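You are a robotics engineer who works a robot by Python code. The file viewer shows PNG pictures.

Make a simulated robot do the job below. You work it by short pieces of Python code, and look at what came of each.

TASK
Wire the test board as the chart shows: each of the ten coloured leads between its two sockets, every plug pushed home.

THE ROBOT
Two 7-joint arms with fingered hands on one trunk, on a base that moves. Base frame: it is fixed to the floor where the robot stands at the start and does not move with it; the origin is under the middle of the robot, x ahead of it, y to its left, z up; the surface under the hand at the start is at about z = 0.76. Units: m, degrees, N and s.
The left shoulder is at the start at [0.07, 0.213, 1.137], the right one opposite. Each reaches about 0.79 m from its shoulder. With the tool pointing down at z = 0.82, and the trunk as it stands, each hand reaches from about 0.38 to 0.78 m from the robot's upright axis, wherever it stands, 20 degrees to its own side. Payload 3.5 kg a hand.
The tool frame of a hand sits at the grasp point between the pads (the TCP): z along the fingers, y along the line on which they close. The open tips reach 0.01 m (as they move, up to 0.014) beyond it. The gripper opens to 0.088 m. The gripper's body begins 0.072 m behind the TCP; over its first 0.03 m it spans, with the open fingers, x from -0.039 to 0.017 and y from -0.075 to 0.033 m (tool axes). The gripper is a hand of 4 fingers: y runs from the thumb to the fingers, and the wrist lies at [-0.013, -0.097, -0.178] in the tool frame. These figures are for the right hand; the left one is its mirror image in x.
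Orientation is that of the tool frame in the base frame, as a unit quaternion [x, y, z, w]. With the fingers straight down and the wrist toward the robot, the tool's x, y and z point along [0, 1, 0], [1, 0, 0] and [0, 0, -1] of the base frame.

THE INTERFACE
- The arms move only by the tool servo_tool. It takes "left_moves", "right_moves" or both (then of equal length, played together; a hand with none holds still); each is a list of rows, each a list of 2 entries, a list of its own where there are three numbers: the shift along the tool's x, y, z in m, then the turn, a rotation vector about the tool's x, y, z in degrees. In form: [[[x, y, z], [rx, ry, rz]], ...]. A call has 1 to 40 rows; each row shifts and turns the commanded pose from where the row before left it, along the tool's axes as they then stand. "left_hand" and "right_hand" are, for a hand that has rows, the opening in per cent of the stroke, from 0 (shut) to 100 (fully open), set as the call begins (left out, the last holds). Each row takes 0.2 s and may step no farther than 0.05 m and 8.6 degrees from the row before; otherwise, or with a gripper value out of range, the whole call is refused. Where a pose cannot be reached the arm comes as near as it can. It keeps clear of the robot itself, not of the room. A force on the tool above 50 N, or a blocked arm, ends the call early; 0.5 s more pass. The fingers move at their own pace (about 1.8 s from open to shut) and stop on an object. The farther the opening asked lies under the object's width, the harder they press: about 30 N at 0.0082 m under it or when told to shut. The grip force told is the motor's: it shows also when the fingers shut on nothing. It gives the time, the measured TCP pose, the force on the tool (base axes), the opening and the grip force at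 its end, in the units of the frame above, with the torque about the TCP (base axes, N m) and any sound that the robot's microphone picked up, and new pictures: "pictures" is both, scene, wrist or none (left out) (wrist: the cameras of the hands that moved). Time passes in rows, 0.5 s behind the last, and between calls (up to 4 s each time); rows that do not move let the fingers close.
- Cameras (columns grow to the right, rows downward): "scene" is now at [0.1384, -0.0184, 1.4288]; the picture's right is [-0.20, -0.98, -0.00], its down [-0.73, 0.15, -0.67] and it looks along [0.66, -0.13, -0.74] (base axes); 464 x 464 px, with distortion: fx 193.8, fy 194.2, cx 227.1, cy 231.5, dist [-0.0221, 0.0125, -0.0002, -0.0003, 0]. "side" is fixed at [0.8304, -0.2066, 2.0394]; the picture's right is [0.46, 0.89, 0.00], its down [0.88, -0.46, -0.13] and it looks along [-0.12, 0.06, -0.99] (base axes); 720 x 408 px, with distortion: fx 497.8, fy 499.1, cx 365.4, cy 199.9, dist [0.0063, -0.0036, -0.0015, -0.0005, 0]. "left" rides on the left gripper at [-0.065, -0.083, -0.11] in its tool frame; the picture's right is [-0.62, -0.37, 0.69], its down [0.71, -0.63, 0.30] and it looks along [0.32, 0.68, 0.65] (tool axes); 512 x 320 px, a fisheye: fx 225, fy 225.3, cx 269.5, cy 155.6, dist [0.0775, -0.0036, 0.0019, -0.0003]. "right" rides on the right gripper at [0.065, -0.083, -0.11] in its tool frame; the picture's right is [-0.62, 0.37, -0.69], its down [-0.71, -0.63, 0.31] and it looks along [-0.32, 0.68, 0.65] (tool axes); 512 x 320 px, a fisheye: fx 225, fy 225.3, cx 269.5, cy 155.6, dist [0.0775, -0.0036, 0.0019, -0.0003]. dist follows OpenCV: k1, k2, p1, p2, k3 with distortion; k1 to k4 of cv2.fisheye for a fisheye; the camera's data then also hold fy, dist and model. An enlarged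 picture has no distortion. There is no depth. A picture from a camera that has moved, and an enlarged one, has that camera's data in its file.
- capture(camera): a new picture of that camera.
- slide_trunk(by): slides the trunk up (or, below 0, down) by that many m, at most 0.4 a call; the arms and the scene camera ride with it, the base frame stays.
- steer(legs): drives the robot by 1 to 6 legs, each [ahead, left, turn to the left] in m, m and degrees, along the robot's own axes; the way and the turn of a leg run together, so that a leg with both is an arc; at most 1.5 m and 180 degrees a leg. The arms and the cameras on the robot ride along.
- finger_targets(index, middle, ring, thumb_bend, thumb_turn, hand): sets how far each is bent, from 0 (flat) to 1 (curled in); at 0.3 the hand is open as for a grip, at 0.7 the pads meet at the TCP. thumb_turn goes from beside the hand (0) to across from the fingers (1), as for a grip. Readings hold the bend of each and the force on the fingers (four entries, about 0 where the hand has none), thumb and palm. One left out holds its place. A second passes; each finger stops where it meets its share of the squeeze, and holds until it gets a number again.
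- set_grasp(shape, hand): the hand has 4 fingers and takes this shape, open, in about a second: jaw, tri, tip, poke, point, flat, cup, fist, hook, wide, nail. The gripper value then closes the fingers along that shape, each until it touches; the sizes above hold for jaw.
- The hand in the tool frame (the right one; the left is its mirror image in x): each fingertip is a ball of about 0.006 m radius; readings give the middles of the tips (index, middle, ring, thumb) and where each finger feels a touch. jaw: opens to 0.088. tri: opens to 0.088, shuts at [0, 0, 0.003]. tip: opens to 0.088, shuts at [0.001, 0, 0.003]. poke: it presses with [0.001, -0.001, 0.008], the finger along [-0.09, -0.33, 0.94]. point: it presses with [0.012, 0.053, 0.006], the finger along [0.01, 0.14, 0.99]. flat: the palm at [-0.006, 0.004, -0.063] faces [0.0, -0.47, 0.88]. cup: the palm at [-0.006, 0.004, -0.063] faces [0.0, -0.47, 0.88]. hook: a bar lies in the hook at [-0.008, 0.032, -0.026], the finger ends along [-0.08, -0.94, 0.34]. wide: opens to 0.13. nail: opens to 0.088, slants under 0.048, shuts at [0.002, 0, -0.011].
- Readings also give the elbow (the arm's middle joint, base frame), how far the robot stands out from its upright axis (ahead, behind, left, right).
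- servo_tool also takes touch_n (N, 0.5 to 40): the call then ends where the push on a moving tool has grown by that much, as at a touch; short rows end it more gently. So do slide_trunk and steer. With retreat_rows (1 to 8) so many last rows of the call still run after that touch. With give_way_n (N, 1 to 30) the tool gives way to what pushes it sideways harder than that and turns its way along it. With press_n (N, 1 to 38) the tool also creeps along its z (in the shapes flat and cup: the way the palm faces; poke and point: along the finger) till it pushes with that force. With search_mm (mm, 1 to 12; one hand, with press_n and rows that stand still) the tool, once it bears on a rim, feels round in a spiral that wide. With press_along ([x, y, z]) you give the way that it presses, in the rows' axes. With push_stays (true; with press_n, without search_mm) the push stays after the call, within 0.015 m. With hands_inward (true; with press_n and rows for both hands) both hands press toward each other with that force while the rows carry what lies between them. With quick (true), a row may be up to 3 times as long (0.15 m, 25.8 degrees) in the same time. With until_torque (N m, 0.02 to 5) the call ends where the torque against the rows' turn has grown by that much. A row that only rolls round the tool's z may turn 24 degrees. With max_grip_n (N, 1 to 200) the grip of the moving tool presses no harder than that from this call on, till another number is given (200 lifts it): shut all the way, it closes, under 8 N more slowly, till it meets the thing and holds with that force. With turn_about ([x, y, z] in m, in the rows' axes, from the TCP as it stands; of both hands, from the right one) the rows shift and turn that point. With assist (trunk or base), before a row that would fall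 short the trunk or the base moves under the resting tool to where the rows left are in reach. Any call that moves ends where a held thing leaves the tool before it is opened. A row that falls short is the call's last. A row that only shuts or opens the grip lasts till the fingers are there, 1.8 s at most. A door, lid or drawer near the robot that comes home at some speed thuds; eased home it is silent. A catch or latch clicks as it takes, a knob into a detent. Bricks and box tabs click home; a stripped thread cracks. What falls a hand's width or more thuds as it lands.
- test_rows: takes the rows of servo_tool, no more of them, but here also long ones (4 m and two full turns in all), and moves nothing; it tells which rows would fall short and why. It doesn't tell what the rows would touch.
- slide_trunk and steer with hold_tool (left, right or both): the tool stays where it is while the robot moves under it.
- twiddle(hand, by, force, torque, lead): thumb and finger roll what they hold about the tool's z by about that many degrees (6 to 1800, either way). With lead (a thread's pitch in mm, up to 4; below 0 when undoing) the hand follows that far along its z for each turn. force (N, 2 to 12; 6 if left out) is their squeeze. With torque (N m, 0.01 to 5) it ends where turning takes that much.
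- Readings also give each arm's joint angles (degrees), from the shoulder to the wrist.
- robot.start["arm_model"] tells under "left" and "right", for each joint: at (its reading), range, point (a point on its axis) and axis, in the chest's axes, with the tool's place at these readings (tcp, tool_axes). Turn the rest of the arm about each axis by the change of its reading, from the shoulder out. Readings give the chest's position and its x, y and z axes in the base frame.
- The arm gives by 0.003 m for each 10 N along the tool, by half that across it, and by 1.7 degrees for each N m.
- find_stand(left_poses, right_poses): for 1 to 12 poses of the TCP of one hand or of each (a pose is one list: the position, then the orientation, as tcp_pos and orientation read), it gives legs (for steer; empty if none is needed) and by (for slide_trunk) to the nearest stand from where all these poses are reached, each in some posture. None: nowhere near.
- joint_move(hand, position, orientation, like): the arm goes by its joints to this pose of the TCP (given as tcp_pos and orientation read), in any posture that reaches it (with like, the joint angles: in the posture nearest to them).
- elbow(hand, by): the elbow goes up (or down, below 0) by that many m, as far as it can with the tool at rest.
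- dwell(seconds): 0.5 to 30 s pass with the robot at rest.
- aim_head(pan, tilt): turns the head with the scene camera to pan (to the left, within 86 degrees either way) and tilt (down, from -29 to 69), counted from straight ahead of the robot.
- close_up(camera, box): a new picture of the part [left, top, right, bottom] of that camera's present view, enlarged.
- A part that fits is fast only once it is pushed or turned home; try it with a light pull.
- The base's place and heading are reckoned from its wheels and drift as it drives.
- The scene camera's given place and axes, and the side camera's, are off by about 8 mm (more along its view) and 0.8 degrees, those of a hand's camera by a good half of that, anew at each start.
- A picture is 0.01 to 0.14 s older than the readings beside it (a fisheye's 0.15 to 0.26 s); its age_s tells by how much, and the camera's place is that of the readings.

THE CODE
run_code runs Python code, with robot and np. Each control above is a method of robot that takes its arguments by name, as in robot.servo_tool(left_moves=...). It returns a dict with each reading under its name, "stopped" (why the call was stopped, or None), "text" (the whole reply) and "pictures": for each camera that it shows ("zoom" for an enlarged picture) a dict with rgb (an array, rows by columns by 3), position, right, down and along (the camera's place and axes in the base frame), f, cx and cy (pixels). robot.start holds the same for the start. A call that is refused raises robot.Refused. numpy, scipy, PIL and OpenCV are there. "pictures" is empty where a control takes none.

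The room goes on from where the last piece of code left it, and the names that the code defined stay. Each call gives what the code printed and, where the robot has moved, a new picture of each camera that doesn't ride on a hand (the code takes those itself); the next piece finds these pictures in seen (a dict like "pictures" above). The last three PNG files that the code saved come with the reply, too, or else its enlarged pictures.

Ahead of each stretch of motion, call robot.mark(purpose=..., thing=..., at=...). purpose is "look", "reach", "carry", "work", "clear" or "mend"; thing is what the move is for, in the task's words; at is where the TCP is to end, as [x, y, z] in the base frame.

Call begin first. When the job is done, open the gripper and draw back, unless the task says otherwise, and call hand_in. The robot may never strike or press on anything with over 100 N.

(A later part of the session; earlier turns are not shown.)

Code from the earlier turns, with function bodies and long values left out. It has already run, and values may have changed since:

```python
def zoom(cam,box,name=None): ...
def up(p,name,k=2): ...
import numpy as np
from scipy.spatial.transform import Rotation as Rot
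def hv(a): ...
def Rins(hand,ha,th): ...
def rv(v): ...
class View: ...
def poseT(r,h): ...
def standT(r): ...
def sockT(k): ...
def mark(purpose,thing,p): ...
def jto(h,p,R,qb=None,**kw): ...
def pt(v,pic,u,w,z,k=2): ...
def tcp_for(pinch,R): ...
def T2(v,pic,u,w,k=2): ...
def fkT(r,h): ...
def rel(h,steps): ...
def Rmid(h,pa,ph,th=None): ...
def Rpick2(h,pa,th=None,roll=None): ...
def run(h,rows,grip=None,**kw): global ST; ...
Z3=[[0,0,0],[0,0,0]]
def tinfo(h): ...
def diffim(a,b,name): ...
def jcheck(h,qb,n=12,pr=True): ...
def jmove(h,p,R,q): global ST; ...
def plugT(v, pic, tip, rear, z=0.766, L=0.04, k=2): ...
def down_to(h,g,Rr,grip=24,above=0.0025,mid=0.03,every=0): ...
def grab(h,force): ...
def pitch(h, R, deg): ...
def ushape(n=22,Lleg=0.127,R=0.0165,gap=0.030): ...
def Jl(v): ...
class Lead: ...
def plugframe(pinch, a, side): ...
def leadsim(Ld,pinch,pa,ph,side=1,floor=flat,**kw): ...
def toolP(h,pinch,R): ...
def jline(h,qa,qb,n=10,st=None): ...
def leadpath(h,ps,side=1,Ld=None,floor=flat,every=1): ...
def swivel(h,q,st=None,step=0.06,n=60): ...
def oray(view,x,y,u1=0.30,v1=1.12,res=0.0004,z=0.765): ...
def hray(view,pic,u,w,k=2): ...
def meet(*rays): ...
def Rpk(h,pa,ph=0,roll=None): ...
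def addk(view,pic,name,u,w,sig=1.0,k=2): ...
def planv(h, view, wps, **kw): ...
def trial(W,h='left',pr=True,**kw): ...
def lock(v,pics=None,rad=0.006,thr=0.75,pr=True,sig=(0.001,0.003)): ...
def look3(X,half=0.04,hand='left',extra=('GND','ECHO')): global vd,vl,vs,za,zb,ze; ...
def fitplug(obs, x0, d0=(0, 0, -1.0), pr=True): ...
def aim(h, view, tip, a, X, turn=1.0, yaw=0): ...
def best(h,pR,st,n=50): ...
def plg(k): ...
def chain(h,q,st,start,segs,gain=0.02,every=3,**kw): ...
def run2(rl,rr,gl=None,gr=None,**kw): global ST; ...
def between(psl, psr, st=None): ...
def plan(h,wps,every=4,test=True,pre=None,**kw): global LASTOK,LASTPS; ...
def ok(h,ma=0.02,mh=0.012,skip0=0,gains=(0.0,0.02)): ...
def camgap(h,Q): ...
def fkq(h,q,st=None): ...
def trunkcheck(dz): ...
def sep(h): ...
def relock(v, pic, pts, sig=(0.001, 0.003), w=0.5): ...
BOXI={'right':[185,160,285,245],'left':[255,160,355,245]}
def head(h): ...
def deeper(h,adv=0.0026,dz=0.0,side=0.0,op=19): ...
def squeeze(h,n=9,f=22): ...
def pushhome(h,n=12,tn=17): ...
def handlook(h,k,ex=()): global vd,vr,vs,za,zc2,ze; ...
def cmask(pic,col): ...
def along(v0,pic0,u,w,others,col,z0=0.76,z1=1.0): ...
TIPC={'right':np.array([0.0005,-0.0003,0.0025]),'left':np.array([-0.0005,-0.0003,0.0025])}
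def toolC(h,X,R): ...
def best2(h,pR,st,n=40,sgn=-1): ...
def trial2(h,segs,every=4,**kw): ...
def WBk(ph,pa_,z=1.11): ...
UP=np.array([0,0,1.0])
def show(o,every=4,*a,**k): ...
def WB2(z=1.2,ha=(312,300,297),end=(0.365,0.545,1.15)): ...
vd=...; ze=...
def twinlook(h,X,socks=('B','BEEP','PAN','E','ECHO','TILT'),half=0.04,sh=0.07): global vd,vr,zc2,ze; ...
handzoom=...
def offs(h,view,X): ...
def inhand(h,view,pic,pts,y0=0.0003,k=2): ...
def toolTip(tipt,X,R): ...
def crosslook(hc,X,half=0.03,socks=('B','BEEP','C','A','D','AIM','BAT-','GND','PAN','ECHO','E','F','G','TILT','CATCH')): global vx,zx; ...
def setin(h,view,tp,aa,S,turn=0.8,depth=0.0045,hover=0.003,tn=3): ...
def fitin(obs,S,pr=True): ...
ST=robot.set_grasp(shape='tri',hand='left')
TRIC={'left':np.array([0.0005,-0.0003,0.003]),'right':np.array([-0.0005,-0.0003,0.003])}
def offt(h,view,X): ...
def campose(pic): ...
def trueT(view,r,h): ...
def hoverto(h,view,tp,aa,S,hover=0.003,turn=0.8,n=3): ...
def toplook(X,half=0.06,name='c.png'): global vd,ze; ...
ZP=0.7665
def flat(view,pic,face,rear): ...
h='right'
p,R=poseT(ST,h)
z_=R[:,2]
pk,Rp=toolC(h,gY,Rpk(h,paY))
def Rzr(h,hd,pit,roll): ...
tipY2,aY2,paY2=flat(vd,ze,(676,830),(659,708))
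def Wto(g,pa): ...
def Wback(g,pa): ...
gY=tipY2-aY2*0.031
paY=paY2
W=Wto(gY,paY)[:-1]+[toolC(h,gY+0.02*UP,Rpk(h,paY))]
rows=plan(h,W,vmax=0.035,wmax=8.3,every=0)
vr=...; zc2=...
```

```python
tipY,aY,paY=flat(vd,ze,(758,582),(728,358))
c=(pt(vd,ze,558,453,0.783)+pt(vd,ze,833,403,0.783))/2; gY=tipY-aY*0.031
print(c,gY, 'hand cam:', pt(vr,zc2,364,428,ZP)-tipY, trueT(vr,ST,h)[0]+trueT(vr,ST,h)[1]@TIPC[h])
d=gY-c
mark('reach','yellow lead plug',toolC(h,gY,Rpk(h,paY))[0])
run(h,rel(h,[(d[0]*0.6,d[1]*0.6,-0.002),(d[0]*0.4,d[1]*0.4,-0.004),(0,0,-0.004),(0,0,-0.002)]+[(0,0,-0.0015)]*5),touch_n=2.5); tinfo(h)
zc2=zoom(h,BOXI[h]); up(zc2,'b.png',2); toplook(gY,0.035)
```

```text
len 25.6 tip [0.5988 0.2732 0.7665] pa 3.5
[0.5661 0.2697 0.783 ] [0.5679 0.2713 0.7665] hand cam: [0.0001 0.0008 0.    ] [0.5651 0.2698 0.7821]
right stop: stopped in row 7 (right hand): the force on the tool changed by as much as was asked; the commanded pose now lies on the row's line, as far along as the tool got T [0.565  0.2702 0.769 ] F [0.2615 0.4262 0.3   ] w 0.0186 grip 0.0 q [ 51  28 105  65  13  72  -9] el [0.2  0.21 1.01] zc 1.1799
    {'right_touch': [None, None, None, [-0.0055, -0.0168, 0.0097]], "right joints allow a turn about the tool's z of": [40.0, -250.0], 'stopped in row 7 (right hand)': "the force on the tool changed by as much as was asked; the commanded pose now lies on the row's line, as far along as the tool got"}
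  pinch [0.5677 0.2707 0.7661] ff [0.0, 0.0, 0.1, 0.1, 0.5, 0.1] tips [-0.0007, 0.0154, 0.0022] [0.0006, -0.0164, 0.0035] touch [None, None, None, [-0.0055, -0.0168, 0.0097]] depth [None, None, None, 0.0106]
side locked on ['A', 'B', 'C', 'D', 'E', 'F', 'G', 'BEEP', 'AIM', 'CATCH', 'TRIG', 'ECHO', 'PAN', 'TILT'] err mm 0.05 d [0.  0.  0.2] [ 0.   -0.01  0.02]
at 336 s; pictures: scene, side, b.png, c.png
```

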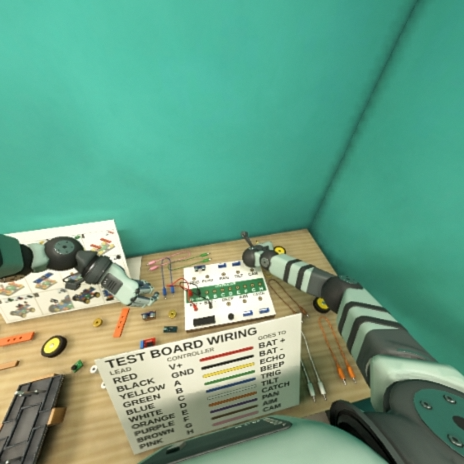

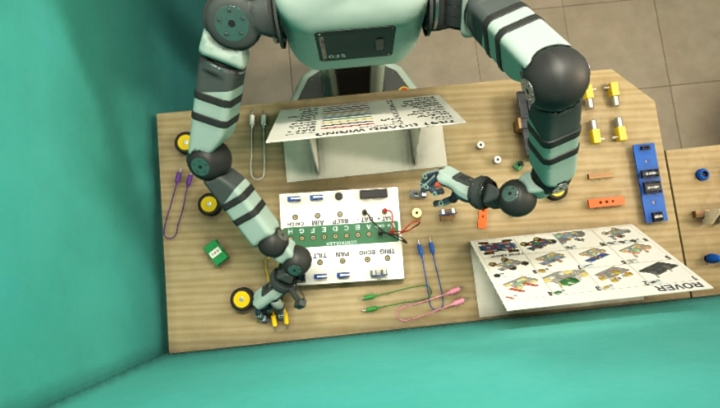

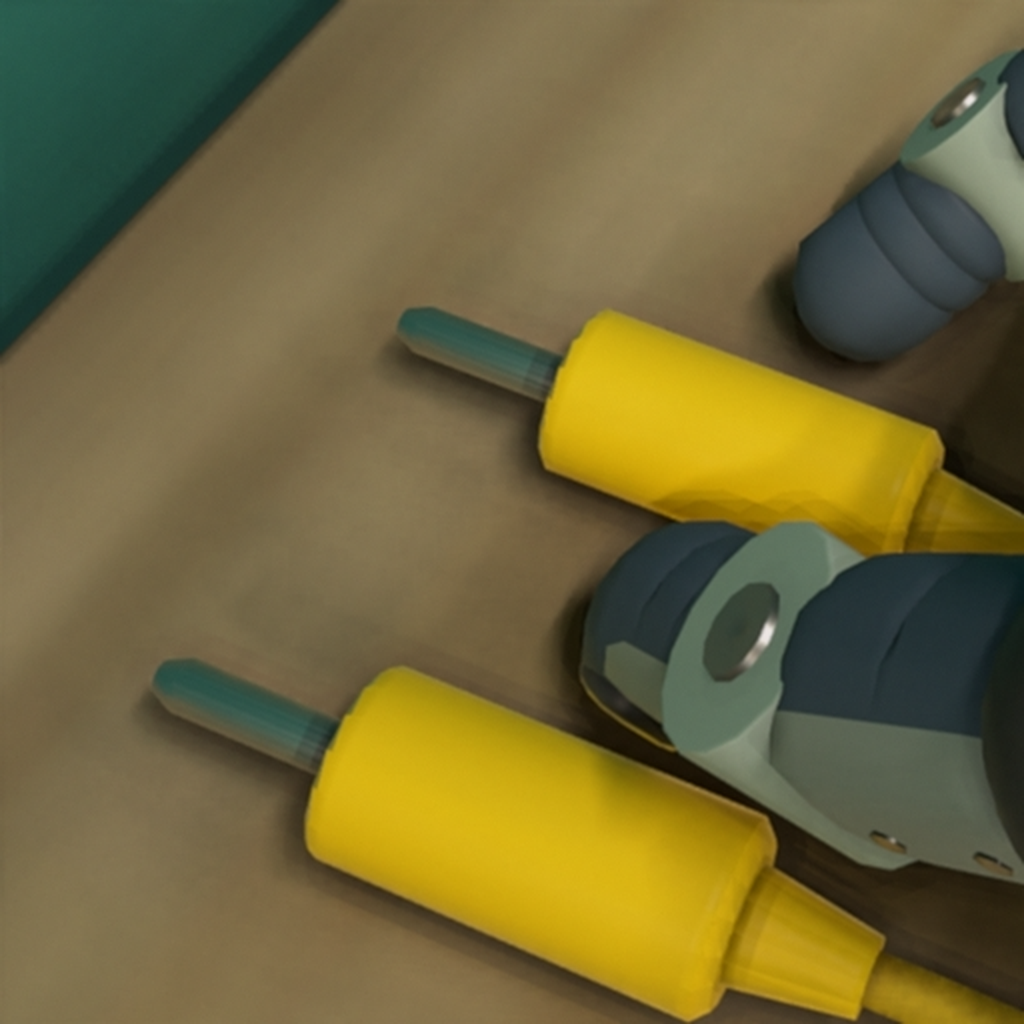

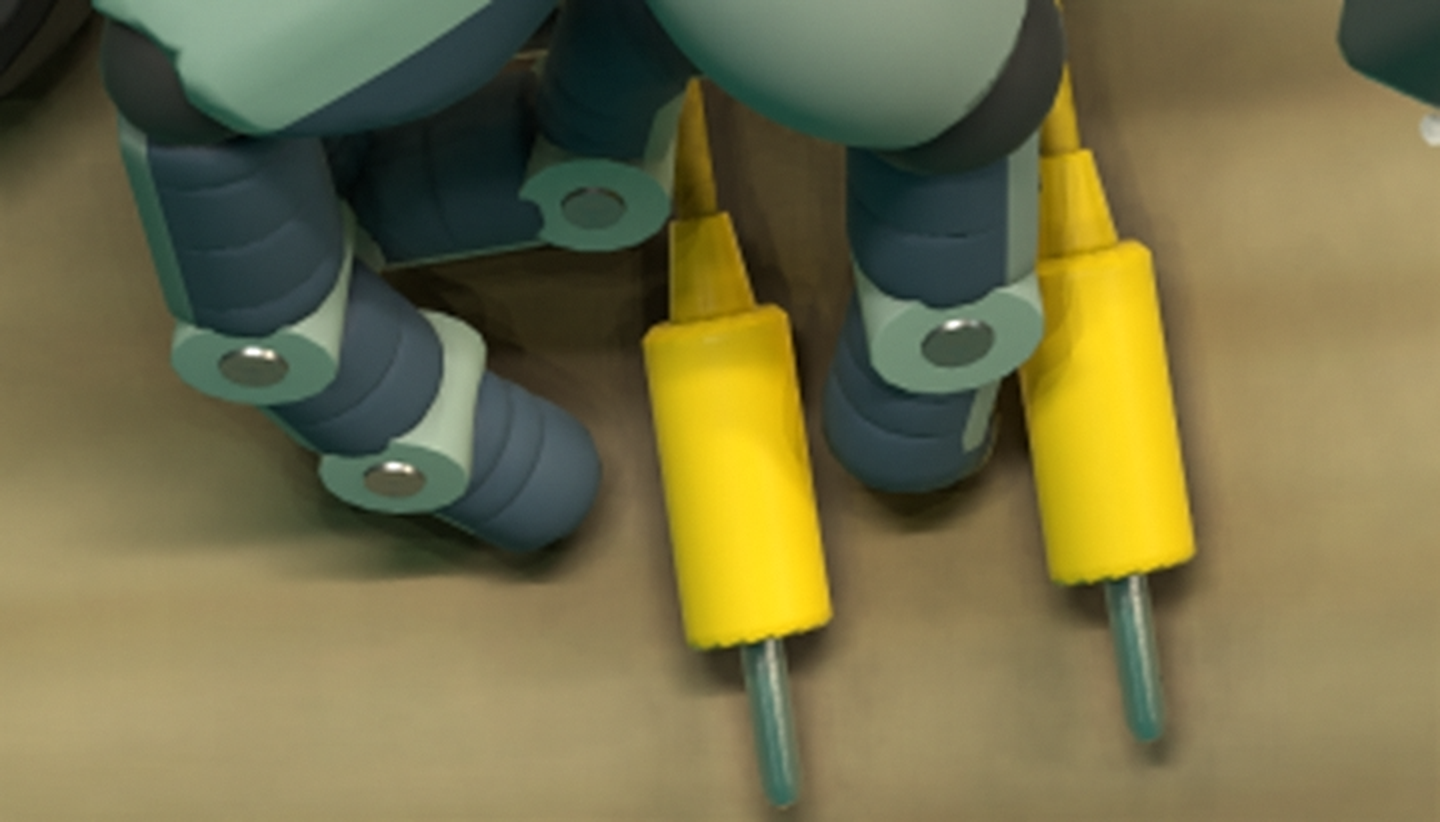

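```python
def closelift(h,thing,to,f=9):
    R=poseT(ST,h)[1]
    run(h,[Z3]*6,grip=11,max_grip_n=5,press_n=3,press_along=list(R.T@(-UP))); tinfo(h)
    ff=ST[h+'_finger forces']
    if min(ff[0],ff[4])<0.7: print('NO GRIP'); return False
    mark('carry',thing,to)
    run(h,rel(h,[(0,0,0.002),(0,0,0.003),(0,0,0.005)])); tinfo(h)
    if ST['stopped']: return False
    run(h,[Z3]*4,grip=0,max_grip_n=f); tinfo(h)
    ff=ST[h+'_finger forces']; return min(ff[0],ff[4])>2
okk=closelift(h,'yellow lead',(0.443,0.474,1.12)); print(okk)
zc2=zoom(h,BOXI[h]); up(zc2,'b.png',2)
```

```text
right stop: None T [0.5659 0.2706 0.7691] F [-0.1685 -0.3894  5.5   ] w 0.0106 grip 1.6 q [ 51  27 104  64  13  72  -9] el [0.2  0.21 1.01] zc 1.1792
    {'left_mean force': [0.0, 0.04, 0.23], 'right_mean force': [-0.76, -0.06, 2.94], 'right_touch': [[-0.0008, 0.007, 0.0046], None, None, [-0.0008, -0.0063, 0.0053]], "right joints allow a turn about the tool's z of": [40.0, -250.0]}
  pinch [0.5686 0.2712 0.7662] ff [4.7, 0.0, 0.1, 0.1, 4.3, 0.1] tips [0.0015, 0.01, 0.0028] [0.0015, -0.0095, 0.0023] touch [[-0.0008, 0.007, 0.0046], None, None, [-0.0008, -0.0063, 0.0053]] depth [0.004, None, None, 0.0043]
right stop: None T [0.5658 0.271  0.7785] F [ 0.4455 -0.0387 -0.1   ] w 0.0101 grip 4.3 q [ 51  28 106  66  14  73  -9] el [0.2  0.2  1.01] zc 1.1805
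    {'right_touch': [[-0.0008, 0.0059, 0.0038], None, None, [-0.0001, -0.0049, 0.003]], "right joints allow a turn about the tool's z of": [40.0, -250.0]}
  pinch [0.5684 0.2715 0.7756] ff [1.5, 0.1, 0.0, 0.0, 1.4, 0.0] tips [0.0005, 0.0103, 0.0028] [0.0004, -0.0099, 0.0024] touch [[-0.0008, 0.0059, 0.0038], None, None, [-0.0001, -0.0049, 0.003]] depth [0.0034, None, None, 0.0022]
right stop: None T [0.5659 0.2713 0.7784] F [0.1491 0.1666 0.    ] w 0.0098 grip 8.7 q [ 51  28 106  66  14  73  -9] el [0.2  0.2  1.01] zc 1.1805
    {'left_mean force': [-0.07, -0.02, 0.14], 'right_mean force': [0.14, -0.27, 0.16], 'right_touch': [[-0.0004, 0.006, 0.0032], None, None, [-0.0001, -0.0048, 0.0029]], "right joints allow a turn about the tool's z of": [40.0, -250.0]}
  pinch [0.5686 0.2718 0.7755] ff [7.3, 0.0, 0.0, 0.0, 7.3, 0.0] tips [0.0013, 0.0092, 0.0029] [0.0005, -0.0096, 0.002] touch [[-0.0004, 0.006, 0.0032], None, None, [-0.0001, -0.0048, 0.0029]] depth [0.0027, None, None, 0.0021]
True
at 341 s; pictures: scene, side, b.png
```

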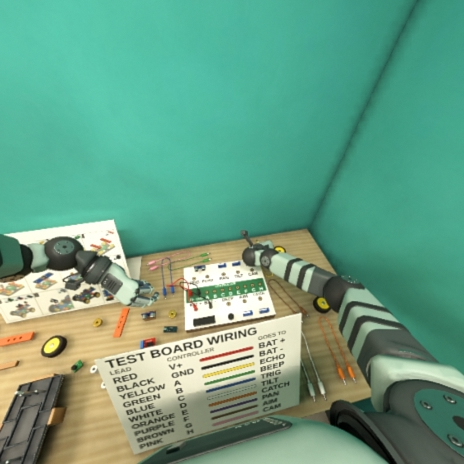

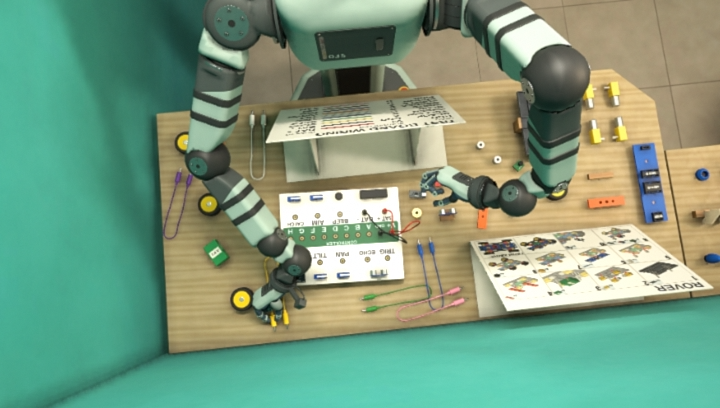

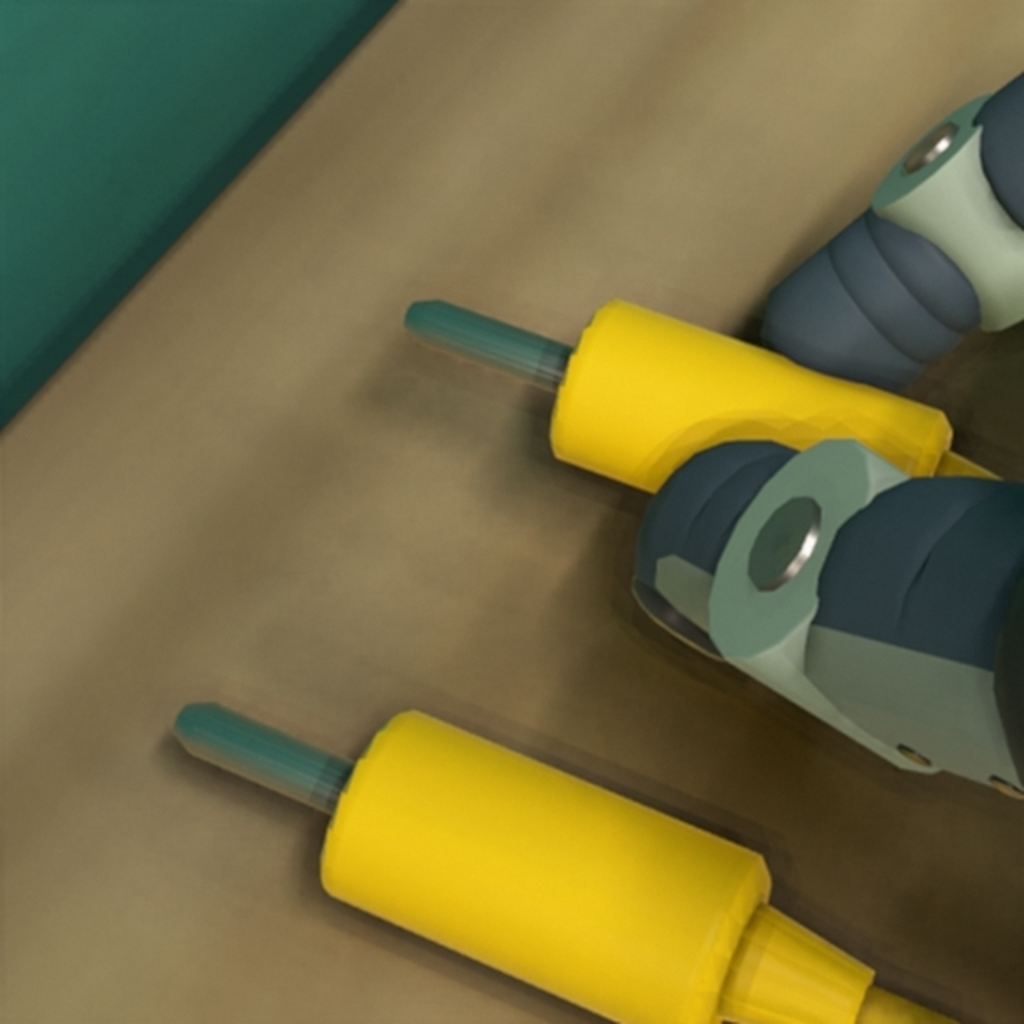

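```python
def toolT(h,X,R): return (np.array(X,float)-R@TRIC[h],R)
g=gY; Rp=Rpk('right',paY)
WR=[toolC('right',g+np.array([-0.003,0,0.05]),Rp),toolC('right',(0.535,0.28,0.92),Rzr('right',8,47,172)),toolC('right',(0.505,0.30,1.04),Rzr('right',15,46,155)),toolC('right',(0.48,0.35,1.135),Rzr('right',28,45,120)),toolC('right',(0.465,0.41,1.155),Rzr('right',46,44,68)),toolC('right',(0.45,0.455,1.145),Rzr('right',62,43,20)),toolC('right',(0.443,0.474,1.125),Rzr('right',68,43,0))]
rowsR=plan('right',WR,vmax=0.03,wmax=7.9,every=4); psr=LASTPS; o2=ok('right',0.02,0.0)
SE=sockT('ECHO')
for ha in (275,290):
    RL=Rins('left',ha,40)
    WL=[toolT('left',np.array([SE[0],SE[1],0.93])-hv(ha)*0.075,RL)]
    print(ha); trial2('left',[WL,[toolT('left',np.array([SE[0],SE[1],0.895]),RL)],[toolT('left',SE+0.014*UP,RL)]],every=4)
```

```text
gain 0.0 arm 0.000 chart @21 hand 0.014 wheels @0 maxerr 0.094 end q [ 118   30   59   72   19  -77 -170]
   0 [0.566 0.271 0.786] q [ 51  28 107  66  15  73  -9] e 0.000 arm 0.038 chart hand 0.014 wheels self 0.09
   4 [0.543 0.276 0.889] q [ 48  36 124  91  28  86 -15] e 0.000 arm 0.071 chart hand 0.093 wallB self 0.11
   8 [0.516 0.288 0.988] q [ 41  40 140 111  26  91 -41] e 0.000 arm 0.079 chart hand 0.116 wallB self 0.12
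   12 [0.496 0.309 1.071] q [  37   40  144  123  -22   85 -107] e 0.000 arm 0.058 chart hand 0.131 wallB self 0.12
   16 [0.482 0.338 1.127] q [  40   26  145  128  -58   85 -170] e 0.024 arm 0.021 chart hand 0.141 wallB self 0.09
   20 [0.473 0.369 1.147] q [  37   24  145  134  -37   78 -170] e 0.079 arm 0.006 chart hand 0.152 wallB self 0.08
   24 [0.468 0.395 1.156] q [ 66  62 133 113  32  -1 -99] e 0.000 arm 0.037 wallR hand 0.156 wallB self 0.17
   28 [0.46  0.422 1.156] q [  82   58  115   99   31  -29 -122] e 0.000 arm 0.052 wallR hand 0.167 wallB self 0.16
   32 [0.453 0.443 1.151] q [ 102   48   90   84   31  -55 -146] e 0.000 arm 0.089 wallR hand 0.154 wallB self 0.14
   36 [0.444 0.467 1.134] q [ 117   33   63   74   18  -75 -163] e 0.000 arm 0.120 wallB hand 0.120 wallB self 0.11
   38 [0.442 0.473 1.127] q [ 119   30   56   73    9  -78 -163] e 0.000 arm 0.116 wallB hand 0.115 wallB self 0.11
gain 0.02 arm 0.000 chart @21 hand 0.014 wheels @0 maxerr 0.094 end q [ 119   30   56   73    9  -78 -163]
39 rows: every row is in reach
NOT RUN: margins too small or out of reach
275
   0 [0.328 0.664 0.983] q [ 132   12  -12  105  -60  -46 -145] e 0.000 arm 0.166 chart hand 0.081 gus self 0.07
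   1 [0.399 0.619 0.95 ] q [ 110   17   15   71  -53  -68 -140] e 0.000 arm 0.083 rover hand 0.059 rover self 0.09
   2 [0.438 0.59  0.929] q [  93   13   35   45  -43  -89 -143] e 0.000 arm 0.058 rover hand 0.036 rover self 0.08
   3 [0.443 0.521 0.897] q [  85    2   40   31  -32  -90 -148] e 0.000 arm 0.058 chart hand 0.067 plugs self 0.06
   4 [0.443 0.521 0.82 ] q [  67   -9   40    4  -13 -100 -170] e 0.024 arm -0.013 chart hand 0.000 partsF self 0.02
   5 [0.443 0.521 0.813] q [  78    0   38   30  -13  -84 -170] e 0.017 arm 0.031 chart hand -0.007 partsF self 0.05
   5 [0.443 0.521 0.813] q [  78    0   38   30  -13  -84 -170] e 0.017 arm 0.031 chart hand -0.007 partsF self 0.05
18 k 1 left hand would fall short: row 18 (row 18: joint 7 at its end (1 is at the shoulder); short by 0.008 m and 0.0 degrees; the last pose is in reach with the trunk moved by -0.05 m; with assist the robot looks for a place from which the rows are in reach)
290
   0 [0.329 0.662 0.982] q [ 132   12  -12  105  -60  -46 -145] e 0.000 arm 0.166 chart hand 0.082 gus self 0.07
   1 [0.411 0.596 0.935] q [ 109   15   14   73  -50  -59 -138] e 0.000 arm 0.085 rover hand 0.063 rover self 0.09
   2 [0.434 0.544 0.909] q [  99   10   24   60  -44  -62 -137] e 0.000 arm 0.087 rover hand 0.073 rover self 0.08
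   3 [0.443 0.521 0.869] q [  90    6   28   49  -41  -64 -139] e 0.000 arm 0.073 chart hand 0.039 plugs self 0.07
   4 [0.443 0.521 0.813] q [  79    4   31   36  -37  -69 -144] e 0.000 arm 0.032 chart hand -0.007 partsF self 0.06
   4 [0.443 0.521 0.813] q [  79    4   31   36  -37  -69 -144] e 0.000 arm 0.032 chart hand -0.007 partsF self 0.06
16 k 1 every row is in reach
at 341 s; pictures: scene, side
```

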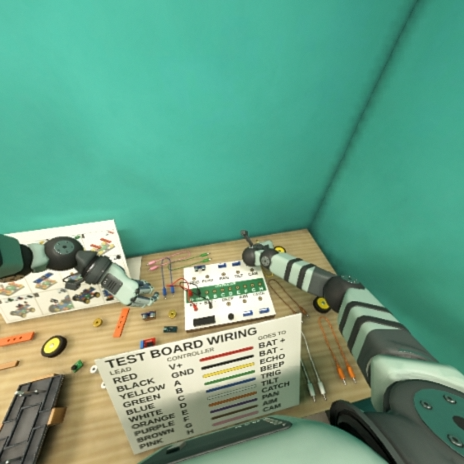

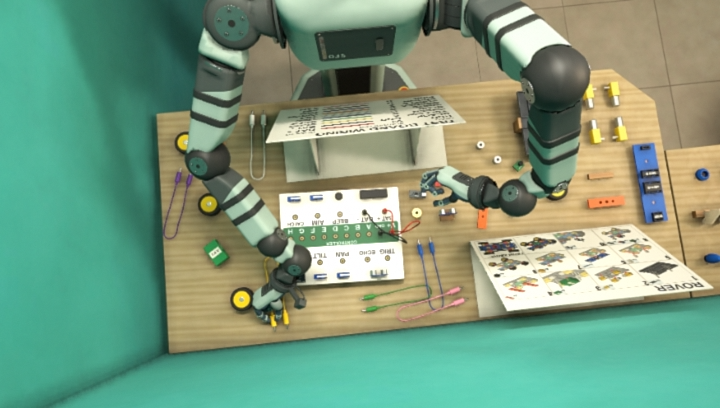

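```python
def WYB(k):
    a=[[(0.545,0.29,0.90,12,158),(0.53,0.33,0.98,25,118),(0.525,0.36,1.06,42,75),(0.50,0.40,1.13,56,38)],
       [(0.545,0.29,0.89,12,155),(0.53,0.34,0.95,28,105),(0.525,0.37,1.02,45,62),(0.51,0.39,1.12,58,30)]][k]
    return [toolC('right',g+np.array([-0.003,0,0.05]),Rp)]+[toolC('right',x[:3],Rzr('right',x[3],45,x[4])) for x in a]+[toolC('right',(0.465,0.45,1.14),Rzr('right',66,43,8)),toolC('right',(0.443,0.474,1.125),Rzr('right',68,43,0))]
for k in (0,1):
    rowsR=plan('right',WYB(k),vmax=0.03,wmax=7.9,every=5); psr=LASTPS; o2=ok('right',0.02,0.0); print(o2)
RL=Rins('left',300,40)
WL=[toolT('left',(0.385,0.60,0.965),RL),toolT('left',np.array([SE[0],SE[1],0.93])-hv(300)*0.07,RL)]
trial2('left',[WL,[toolT('left',np.array([SE[0],SE[1],0.895]),RL)],[toolT('left',SE+0.016*UP,RL)]],every=4)
```

```text
gain 0.0 arm 0.038 chart @0 hand 0.014 wheels @0 maxerr 0.000 end q [110  20  39  50 -82 -80 -88]
   0 [0.565 0.271 0.786] q [ 51  28 107  66  15  73  -9] e 0.000 arm 0.038 chart hand 0.014 wheels self 0.09
   5 [0.548 0.283 0.884] q [ 61  42  98  93  21  78 -13] e 0.000 arm 0.091 chart hand 0.086 wallB self 0.13
   10 [0.534 0.309 0.945] q [101  44  42 107 -11  64 -31] e 0.000 arm 0.097 wallR hand 0.092 wallB self 0.14
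   15 [0.528 0.335 0.999] q [116  41  18 108 -40  37 -63] e 0.000 arm 0.099 wallR hand 0.097 wallB self 0.14
   20 [0.525 0.353 1.049] q [122  44  18  95 -42  -2 -78] e 0.000 arm 0.090 wallR hand 0.099 wallB self 0.14
   25 [0.513 0.379 1.108] q [120  41  27  78 -45 -37 -87] e 0.000 arm 0.103 wallR hand 0.113 wallB self 0.13
   30 [0.488 0.415 1.138] q [114  34  43  62 -46 -69 -99] e 0.000 arm 0.109 wallB hand 0.108 wallB self 0.12
   35 [0.446 0.469 1.13 ] q [ 118   25   40   65  -48  -78 -119] e 0.000 arm 0.113 wallB hand 0.113 wallB self 0.10
   36 [0.442 0.473 1.127] q [ 119   25   38   67  -47  -77 -121] e 0.000 arm 0.116 wallB hand 0.115 wallB self 0.10
gain 0.02 arm 0.038 chart @0 hand 0.014 wheels @0 maxerr 0.000 end q [ 119   25   38   67  -47  -77 -121]
37 rows: every row is in reach
True
gain 0.0 arm 0.038 chart @0 hand 0.014 wheels @0 maxerr 0.000 end q [110  20  39  50 -82 -80 -88]
   0 [0.565 0.271 0.786] q [ 51  28 107  66  15  73  -9] e 0.000 arm 0.038 chart hand 0.014 wheels self 0.09
   5 [0.548 0.283 0.877] q [ 64  42  92  92  18  76 -13] e 0.000 arm 0.092 chart hand 0.083 board self 0.13
   10 [0.535 0.31  0.92 ] q [103  36  28 103 -21  64 -29] e 0.000 arm 0.110 chart hand 0.090 wallB self 0.13
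   15 [0.529 0.34  0.954] q [110  28   4  99 -58  40 -61] e 0.000 arm 0.140 chart hand 0.096 wallB self 0.11
   20 [0.526 0.36  0.996] q [112  34   8  86 -58   0 -78] e 0.000 arm 0.126 wallR hand 0.099 wallB self 0.12
   25 [0.521 0.376 1.064] q [111  37  24  68 -56 -40 -86] e 0.000 arm 0.122 wallR hand 0.107 wallB self 0.13
   30 [0.501 0.401 1.131] q [107  33  50  52 -48 -78 -97] e 0.000 arm 0.092 wallB hand 0.092 wallB self 0.12
   35 [0.445 0.469 1.13 ] q [ 118   25   39   65  -49  -78 -118] e 0.000 arm 0.113 wallB hand 0.113 wallB self 0.10
   36 [0.442 0.473 1.127] q [ 119   25   38   66  -48  -77 -120] e 0.000 arm 0.116 wallB hand 0.115 wallB self 0.10
gain 0.02 arm 0.038 chart @0 hand 0.014 wheels @0 maxerr 0.000 end q [ 119   25   38   66  -48  -77 -120]
37 rows: every row is in reach
True
   0 [0.327 0.661 0.986] q [ 133   12  -12  106  -60  -45 -145] e 0.000 arm 0.167 chart hand 0.082 gus self 0.07
   1 [0.395 0.592 0.955] q [ 119   14    9   89  -48  -45 -138] e 0.000 arm 0.125 rover hand 0.107 rover self 0.08
   2 [0.419 0.561 0.92 ] q [ 110   13   16   78  -43  -46 -138] e 0.000 arm 0.103 rover hand 0.084 rover self 0.08
   3 [0.443 0.521 0.89 ] q [ 100    8   23   65  -39  -49 -136] e 0.000 arm 0.100 rover hand 0.060 plugs self 0.07
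   4 [0.443 0.521 0.815] q [  86    6   24   52  -38  -51 -140] e 0.000 arm 0.061 chart hand -0.005 partsF self 0.07
   4 [0.443 0.521 0.815] q [  86    6   24   52  -38  -51 -140] e 0.000 arm 0.061 chart hand -0.005 partsF self 0.07
17 k 1 every row is in reach
at 341 s; pictures: scene, side
```

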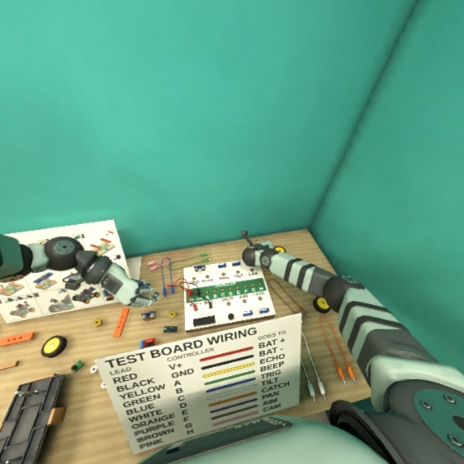

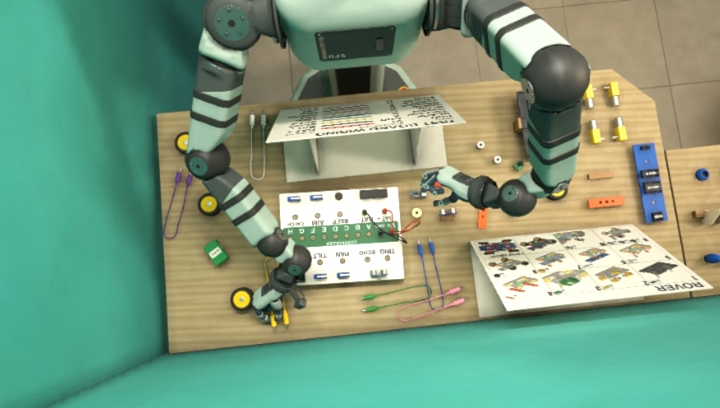

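```python
WR=WYB(0)
rowsR=plan('right',WR,vmax=0.03,wmax=7.9,every=0); psr=LASTPS; o2=ok('right',0.02,0.0)
WL=[toolT('left',(0.37,0.63,0.975),RL),toolT('left',np.array([SE[0],SE[1],0.945])-hv(300)*0.085,RL)]
rowsL=plan('left',WL,vmax=0.012,every=0); psl=LASTPS; o1=ok('left')
nw=len(rowsR)-len(rowsL)-4
between([poseT(ST,'left')]*nw+list(psl),psr)
if o1 and o2:
    mark('carry','yellow lead',WR[-1][0])
    run2([Z3]*nw+rowsL,rowsR+[Z3]*2,32,None,max_grip_n=6.5); tinfo('right')
    vl=View('left'); up(vl.full,'a.png',2)
    toplook((0.44,0.51,0.92),0.11)
    zb=zoom('right',BOXI['right']); up(zb,'b.png',1)
```

```text
gain 0.0 arm 0.038 chart @0 hand 0.014 wheels @0 maxerr 0.000 end q [110  20  39  50 -82 -80 -88]
gain 0.02 arm 0.038 chart @0 hand 0.014 wheels @0 maxerr 0.000 end q [ 119   25   38   67  -47  -77 -121]
37 rows: every row is in reach
gain 0.0 arm 0.116 rover @11 hand 0.080 gus @0 maxerr 0.000 end q [ 117    9    1   84  -60  -42 -132]
gain 0.02 arm 0.116 rover @11 hand 0.080 gus @0 maxerr 0.000 end q [ 117   17   12   87  -43  -47 -141]
12 rows: every row is in reach
arms apart 0.155 @36
left stop: None T [0.4002 0.5948 0.9473] F [-0.5928  0.4106  0.4   ] w 0.0277 grip 0.0 q [ 118    8    0   85  -60  -41 -132] el [0.25 0.79 1.29] zc 1.1827
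    {'left_mean force': [0.2, 0.29, 0.21], 'right_mean force': [0.07, 0.15, -0.31], 'right_touch': [[0.0001, 0.0057, 0.0029], None, None, [-0.0004, -0.0055, 0.0026]], "left joints allow a turn about the tool's z of": [50.0, -150.0], "right joints allow a turn about the tool's z of": [360.0, -70.0]}
right stop: None T [0.4402 0.471  1.1244] F [-1.0964 -0.219   0.    ] w 0.0096 grip 6.3 q [116  21  32  58 -74 -75 -99] el [0.24 0.23 1.29] zc 1.1827
    {'left_mean force': [0.2, 0.29, 0.21], 'right_mean force': [0.07, 0.15, -0.31], 'right_touch': [[0.0001, 0.0057, 0.0029], None, None, [-0.0004, -0.0055, 0.0026]], "left joints allow a turn about the tool's z of": [50.0, -150.0], "right joints allow a turn about the tool's z of": [360.0, -70.0]}
  pinch [0.4416 0.4736 1.1217] ff [5.0, 0.1, 0.0, 0.0, 5.0, 0.0] tips [0.0013, 0.0092, 0.0029] [0.0013, -0.0086, 0.0017] touch [[0.0001, 0.0057, 0.0029], None, None, [-0.0004, -0.0055, 0.0026]] depth [0.0021, None, None, 0.0015]
side locked on ['A', 'B', 'D', 'CATCH', 'TRIG', 'C', 'G', 'H', 'BEEP', 'AIM', 'ECHO'] err mm 0.05 d [0.  0.  0.2] [ 0.   -0.    0.01]
at 352 s; pictures: scene, side, a.png, c.png, b.png
```

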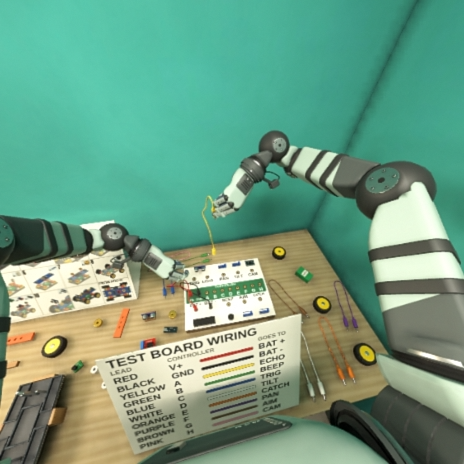

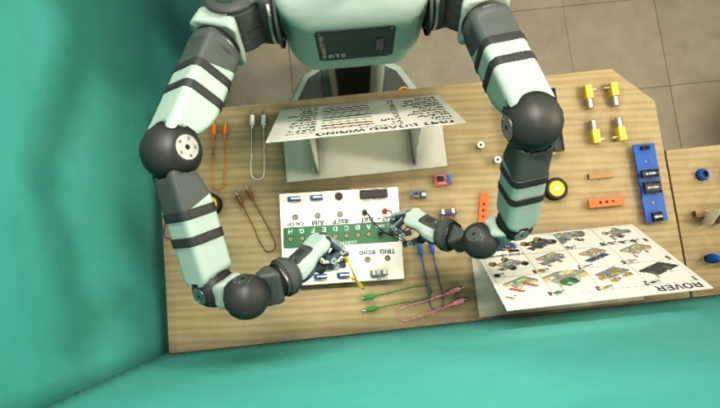

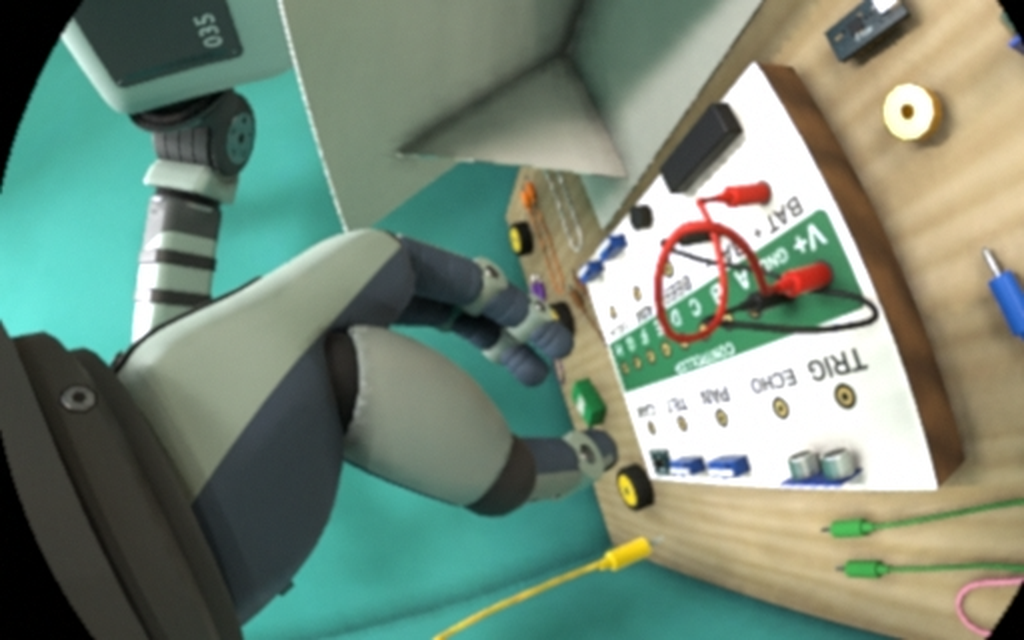

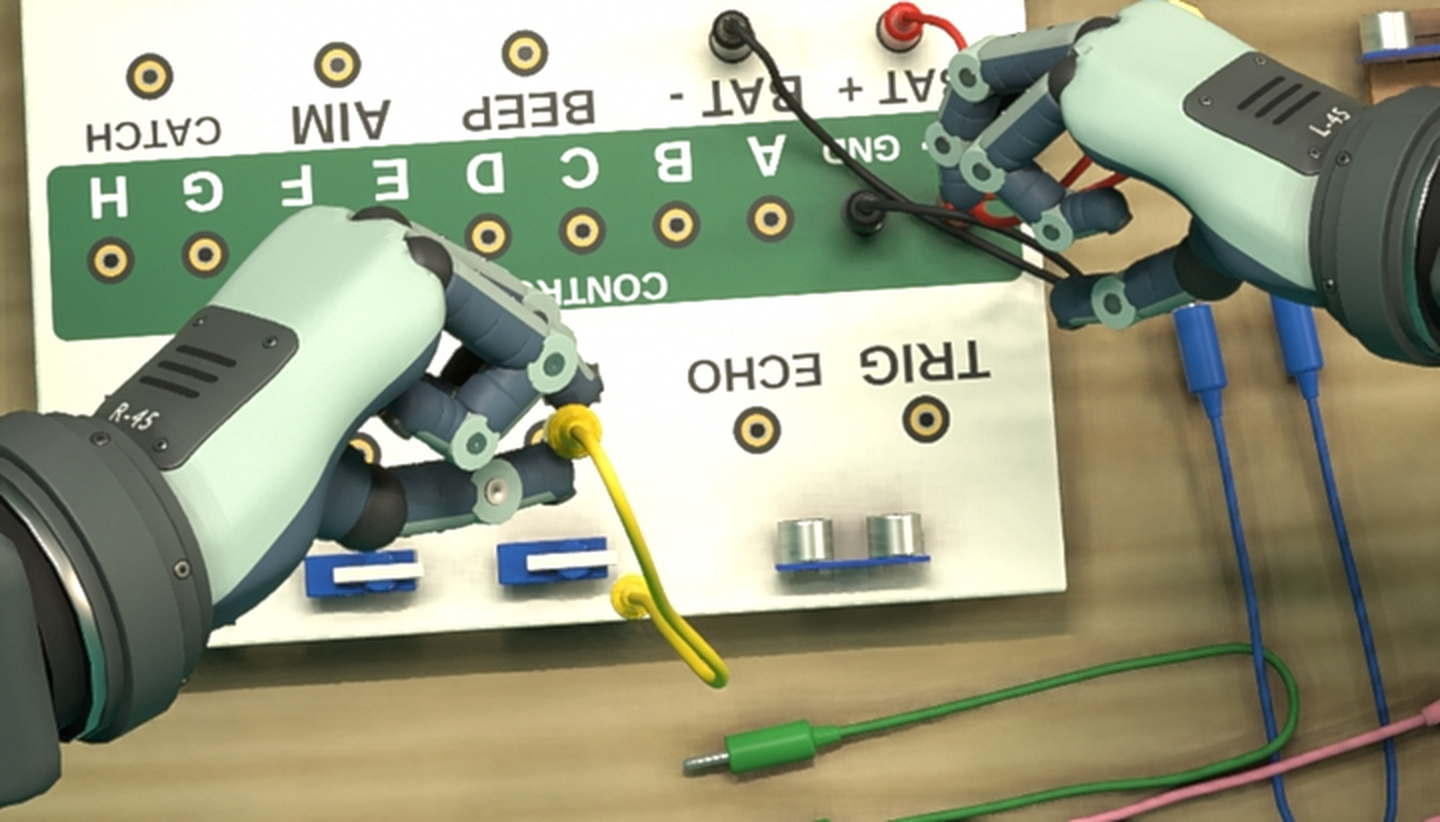

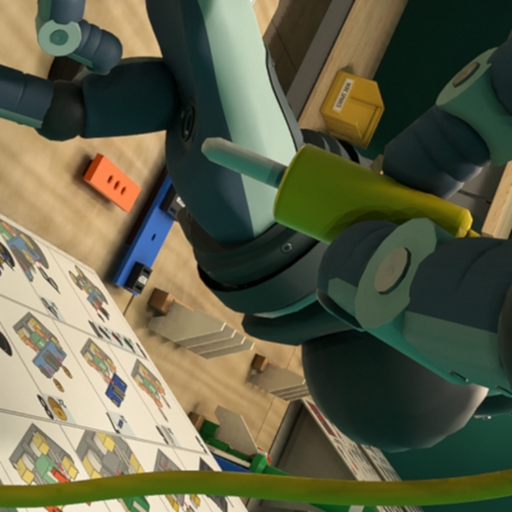

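```python
twinlook('left',(0.487,0.482,0.895),socks=('ECHO','TRIG','PAN','TILT','CAM','BEEP'),half=0.04,sh=0.035)
```

```text
left locked on ['ECHO', 'TRIG', 'TILT', 'PAN', 'CAM', 'BEEP', 'AIM', 'CATCH'] err mm 0.05 d [-0.2 -1.2 -0.1] [-0.05  0.01  0.08]
side locked on ['A', 'B', 'C', 'D', 'G', 'H', 'BEEP', 'AIM', 'CATCH', 'TRIG', 'ECHO'] err mm 0.05 d [0.  0.  0.2] [ 0.   -0.01  0.02]
at 352 s; pictures: b.png, c.png
```

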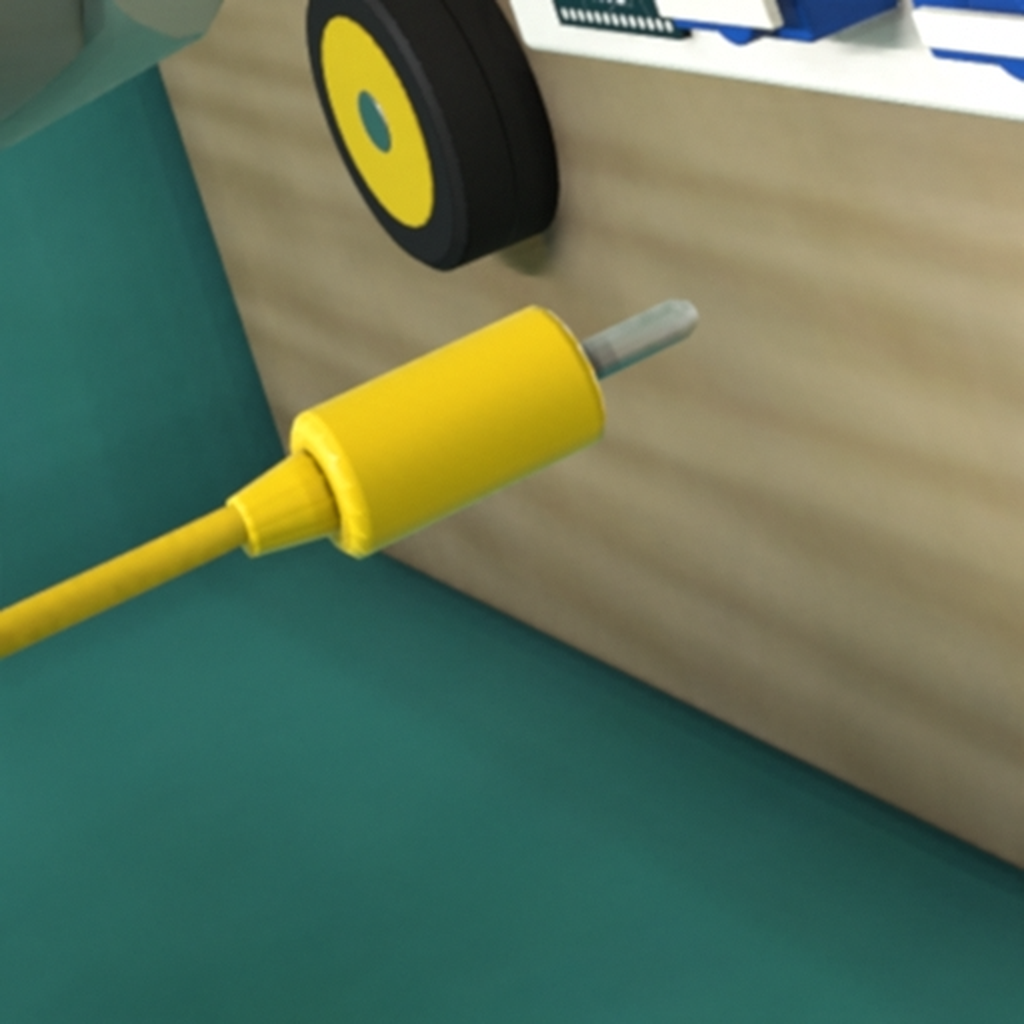

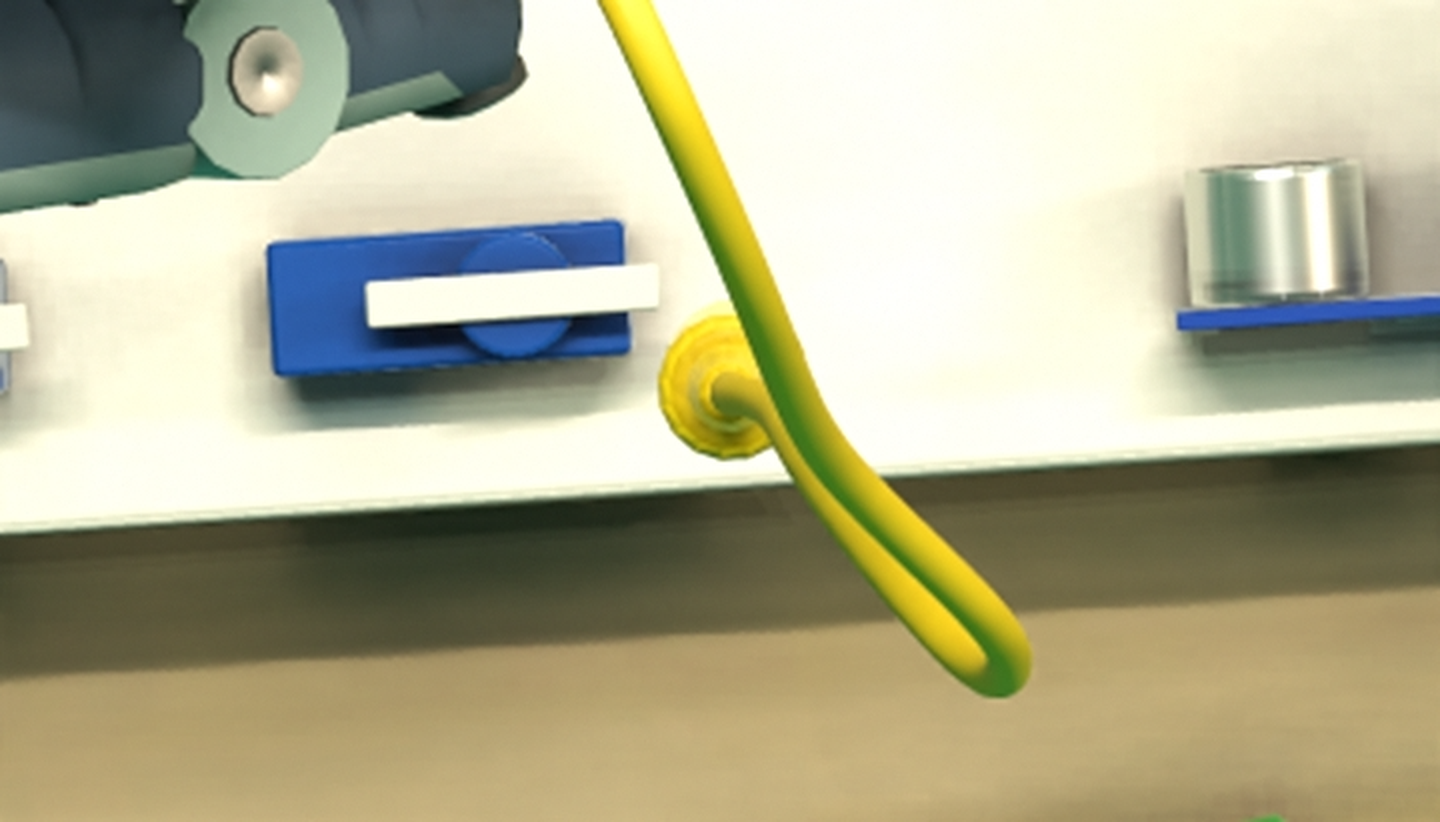

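```python
tipB,aB=fitplug([(vr,zc2,'tip',697,312),(vr,zc2,'face',570,372),(vr,zc2,'rear',328,487),(vr,zc2,'boot',240,529),(vd,ze,'rear',727,387)],(0.487,0.482,0.87))
G=tipB-aB*0.0295
def reachtwin(h,G,ha,th=48,op=26,back=0.03,thing='',vmax=0.022,view=None):
    R=Rins(h,ha,th)
    W=[toolT(h,G-hv(ha)*back+0.002*UP,R),toolT(h,G,R)]
    rows=planv(h,view or vr,W,vmax=vmax,every=0)
    if ok(h):
        mark('reach',thing,W[-1][0]); run(h,rows+[Z3]*2,grip=op); return True
if reachtwin('left',G,302,thing='yellow lead, second plug'):
    tinfo('right'); handzoom('left',G,sh=0.035,socks=('ECHO','TRIG','PAN','TILT','CAM','BEEP','H','G','AIM'))
```

```text
plug tip [0.4823 0.4844 0.8715] dir [-0.038  0.054 -0.998] tilt 3.8 heading 125 max res mm 0.19
gain 0.0 arm 0.074 chart @8 hand 0.073 plugs @6 maxerr 0.000 end q [  90    3   23   44  -54  -49 -124]
gain 0.02 arm 0.080 chart @8 hand 0.073 plugs @6 maxerr 0.000 end q [  92    6   31   51  -41  -51 -135]
9 rows: every row is in reach
left stop: None T [0.4817 0.485  0.9053] F [-0.6702 -0.4805 -0.2   ] w 0.023 grip 0.0 q [  92    3   21   46  -55  -46 -123] el [0.28 0.75 1.16] zc 1.1818
    {'left_mean force': [0.2, -0.08, -0.11], 'right_mean force': [0.0, 0.06, -0.22], 'right_touch': [[0.0002, 0.006, 0.0028], None, None, [-0.0004, -0.0058, 0.0027]], "left joints allow a turn about the tool's z of": [60.0, -270.0]}
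  pinch [0.443  0.4725 1.1206] ff [5.0, 0.1, 0.1, 0.1, 4.8, 0.0] tips [0.0001, 0.0097, 0.0029] [-0.0003, -0.0092, 0.0017] touch [[0.0002, 0.006, 0.0028], None, None, [-0.0004, -0.0058, 0.0027]] depth [0.0021, None, None, 0.0015]
left locked on ['ECHO', 'TRIG', 'PAN', 'TILT', 'CAM', 'BEEP'] err mm 0.02 d [ 1.1 -1.7 -0.9] [-0.07  0.   -0.08]
side locked on ['A', 'B', 'C', 'D', 'G', 'H', 'BEEP', 'AIM', 'CATCH', 'TRIG'] err mm 0.09 d [ 0.  -0.   0.2] [-0.   -0.01 -0.02]
at 355 s; pictures: scene, side, b.png, c.png
```

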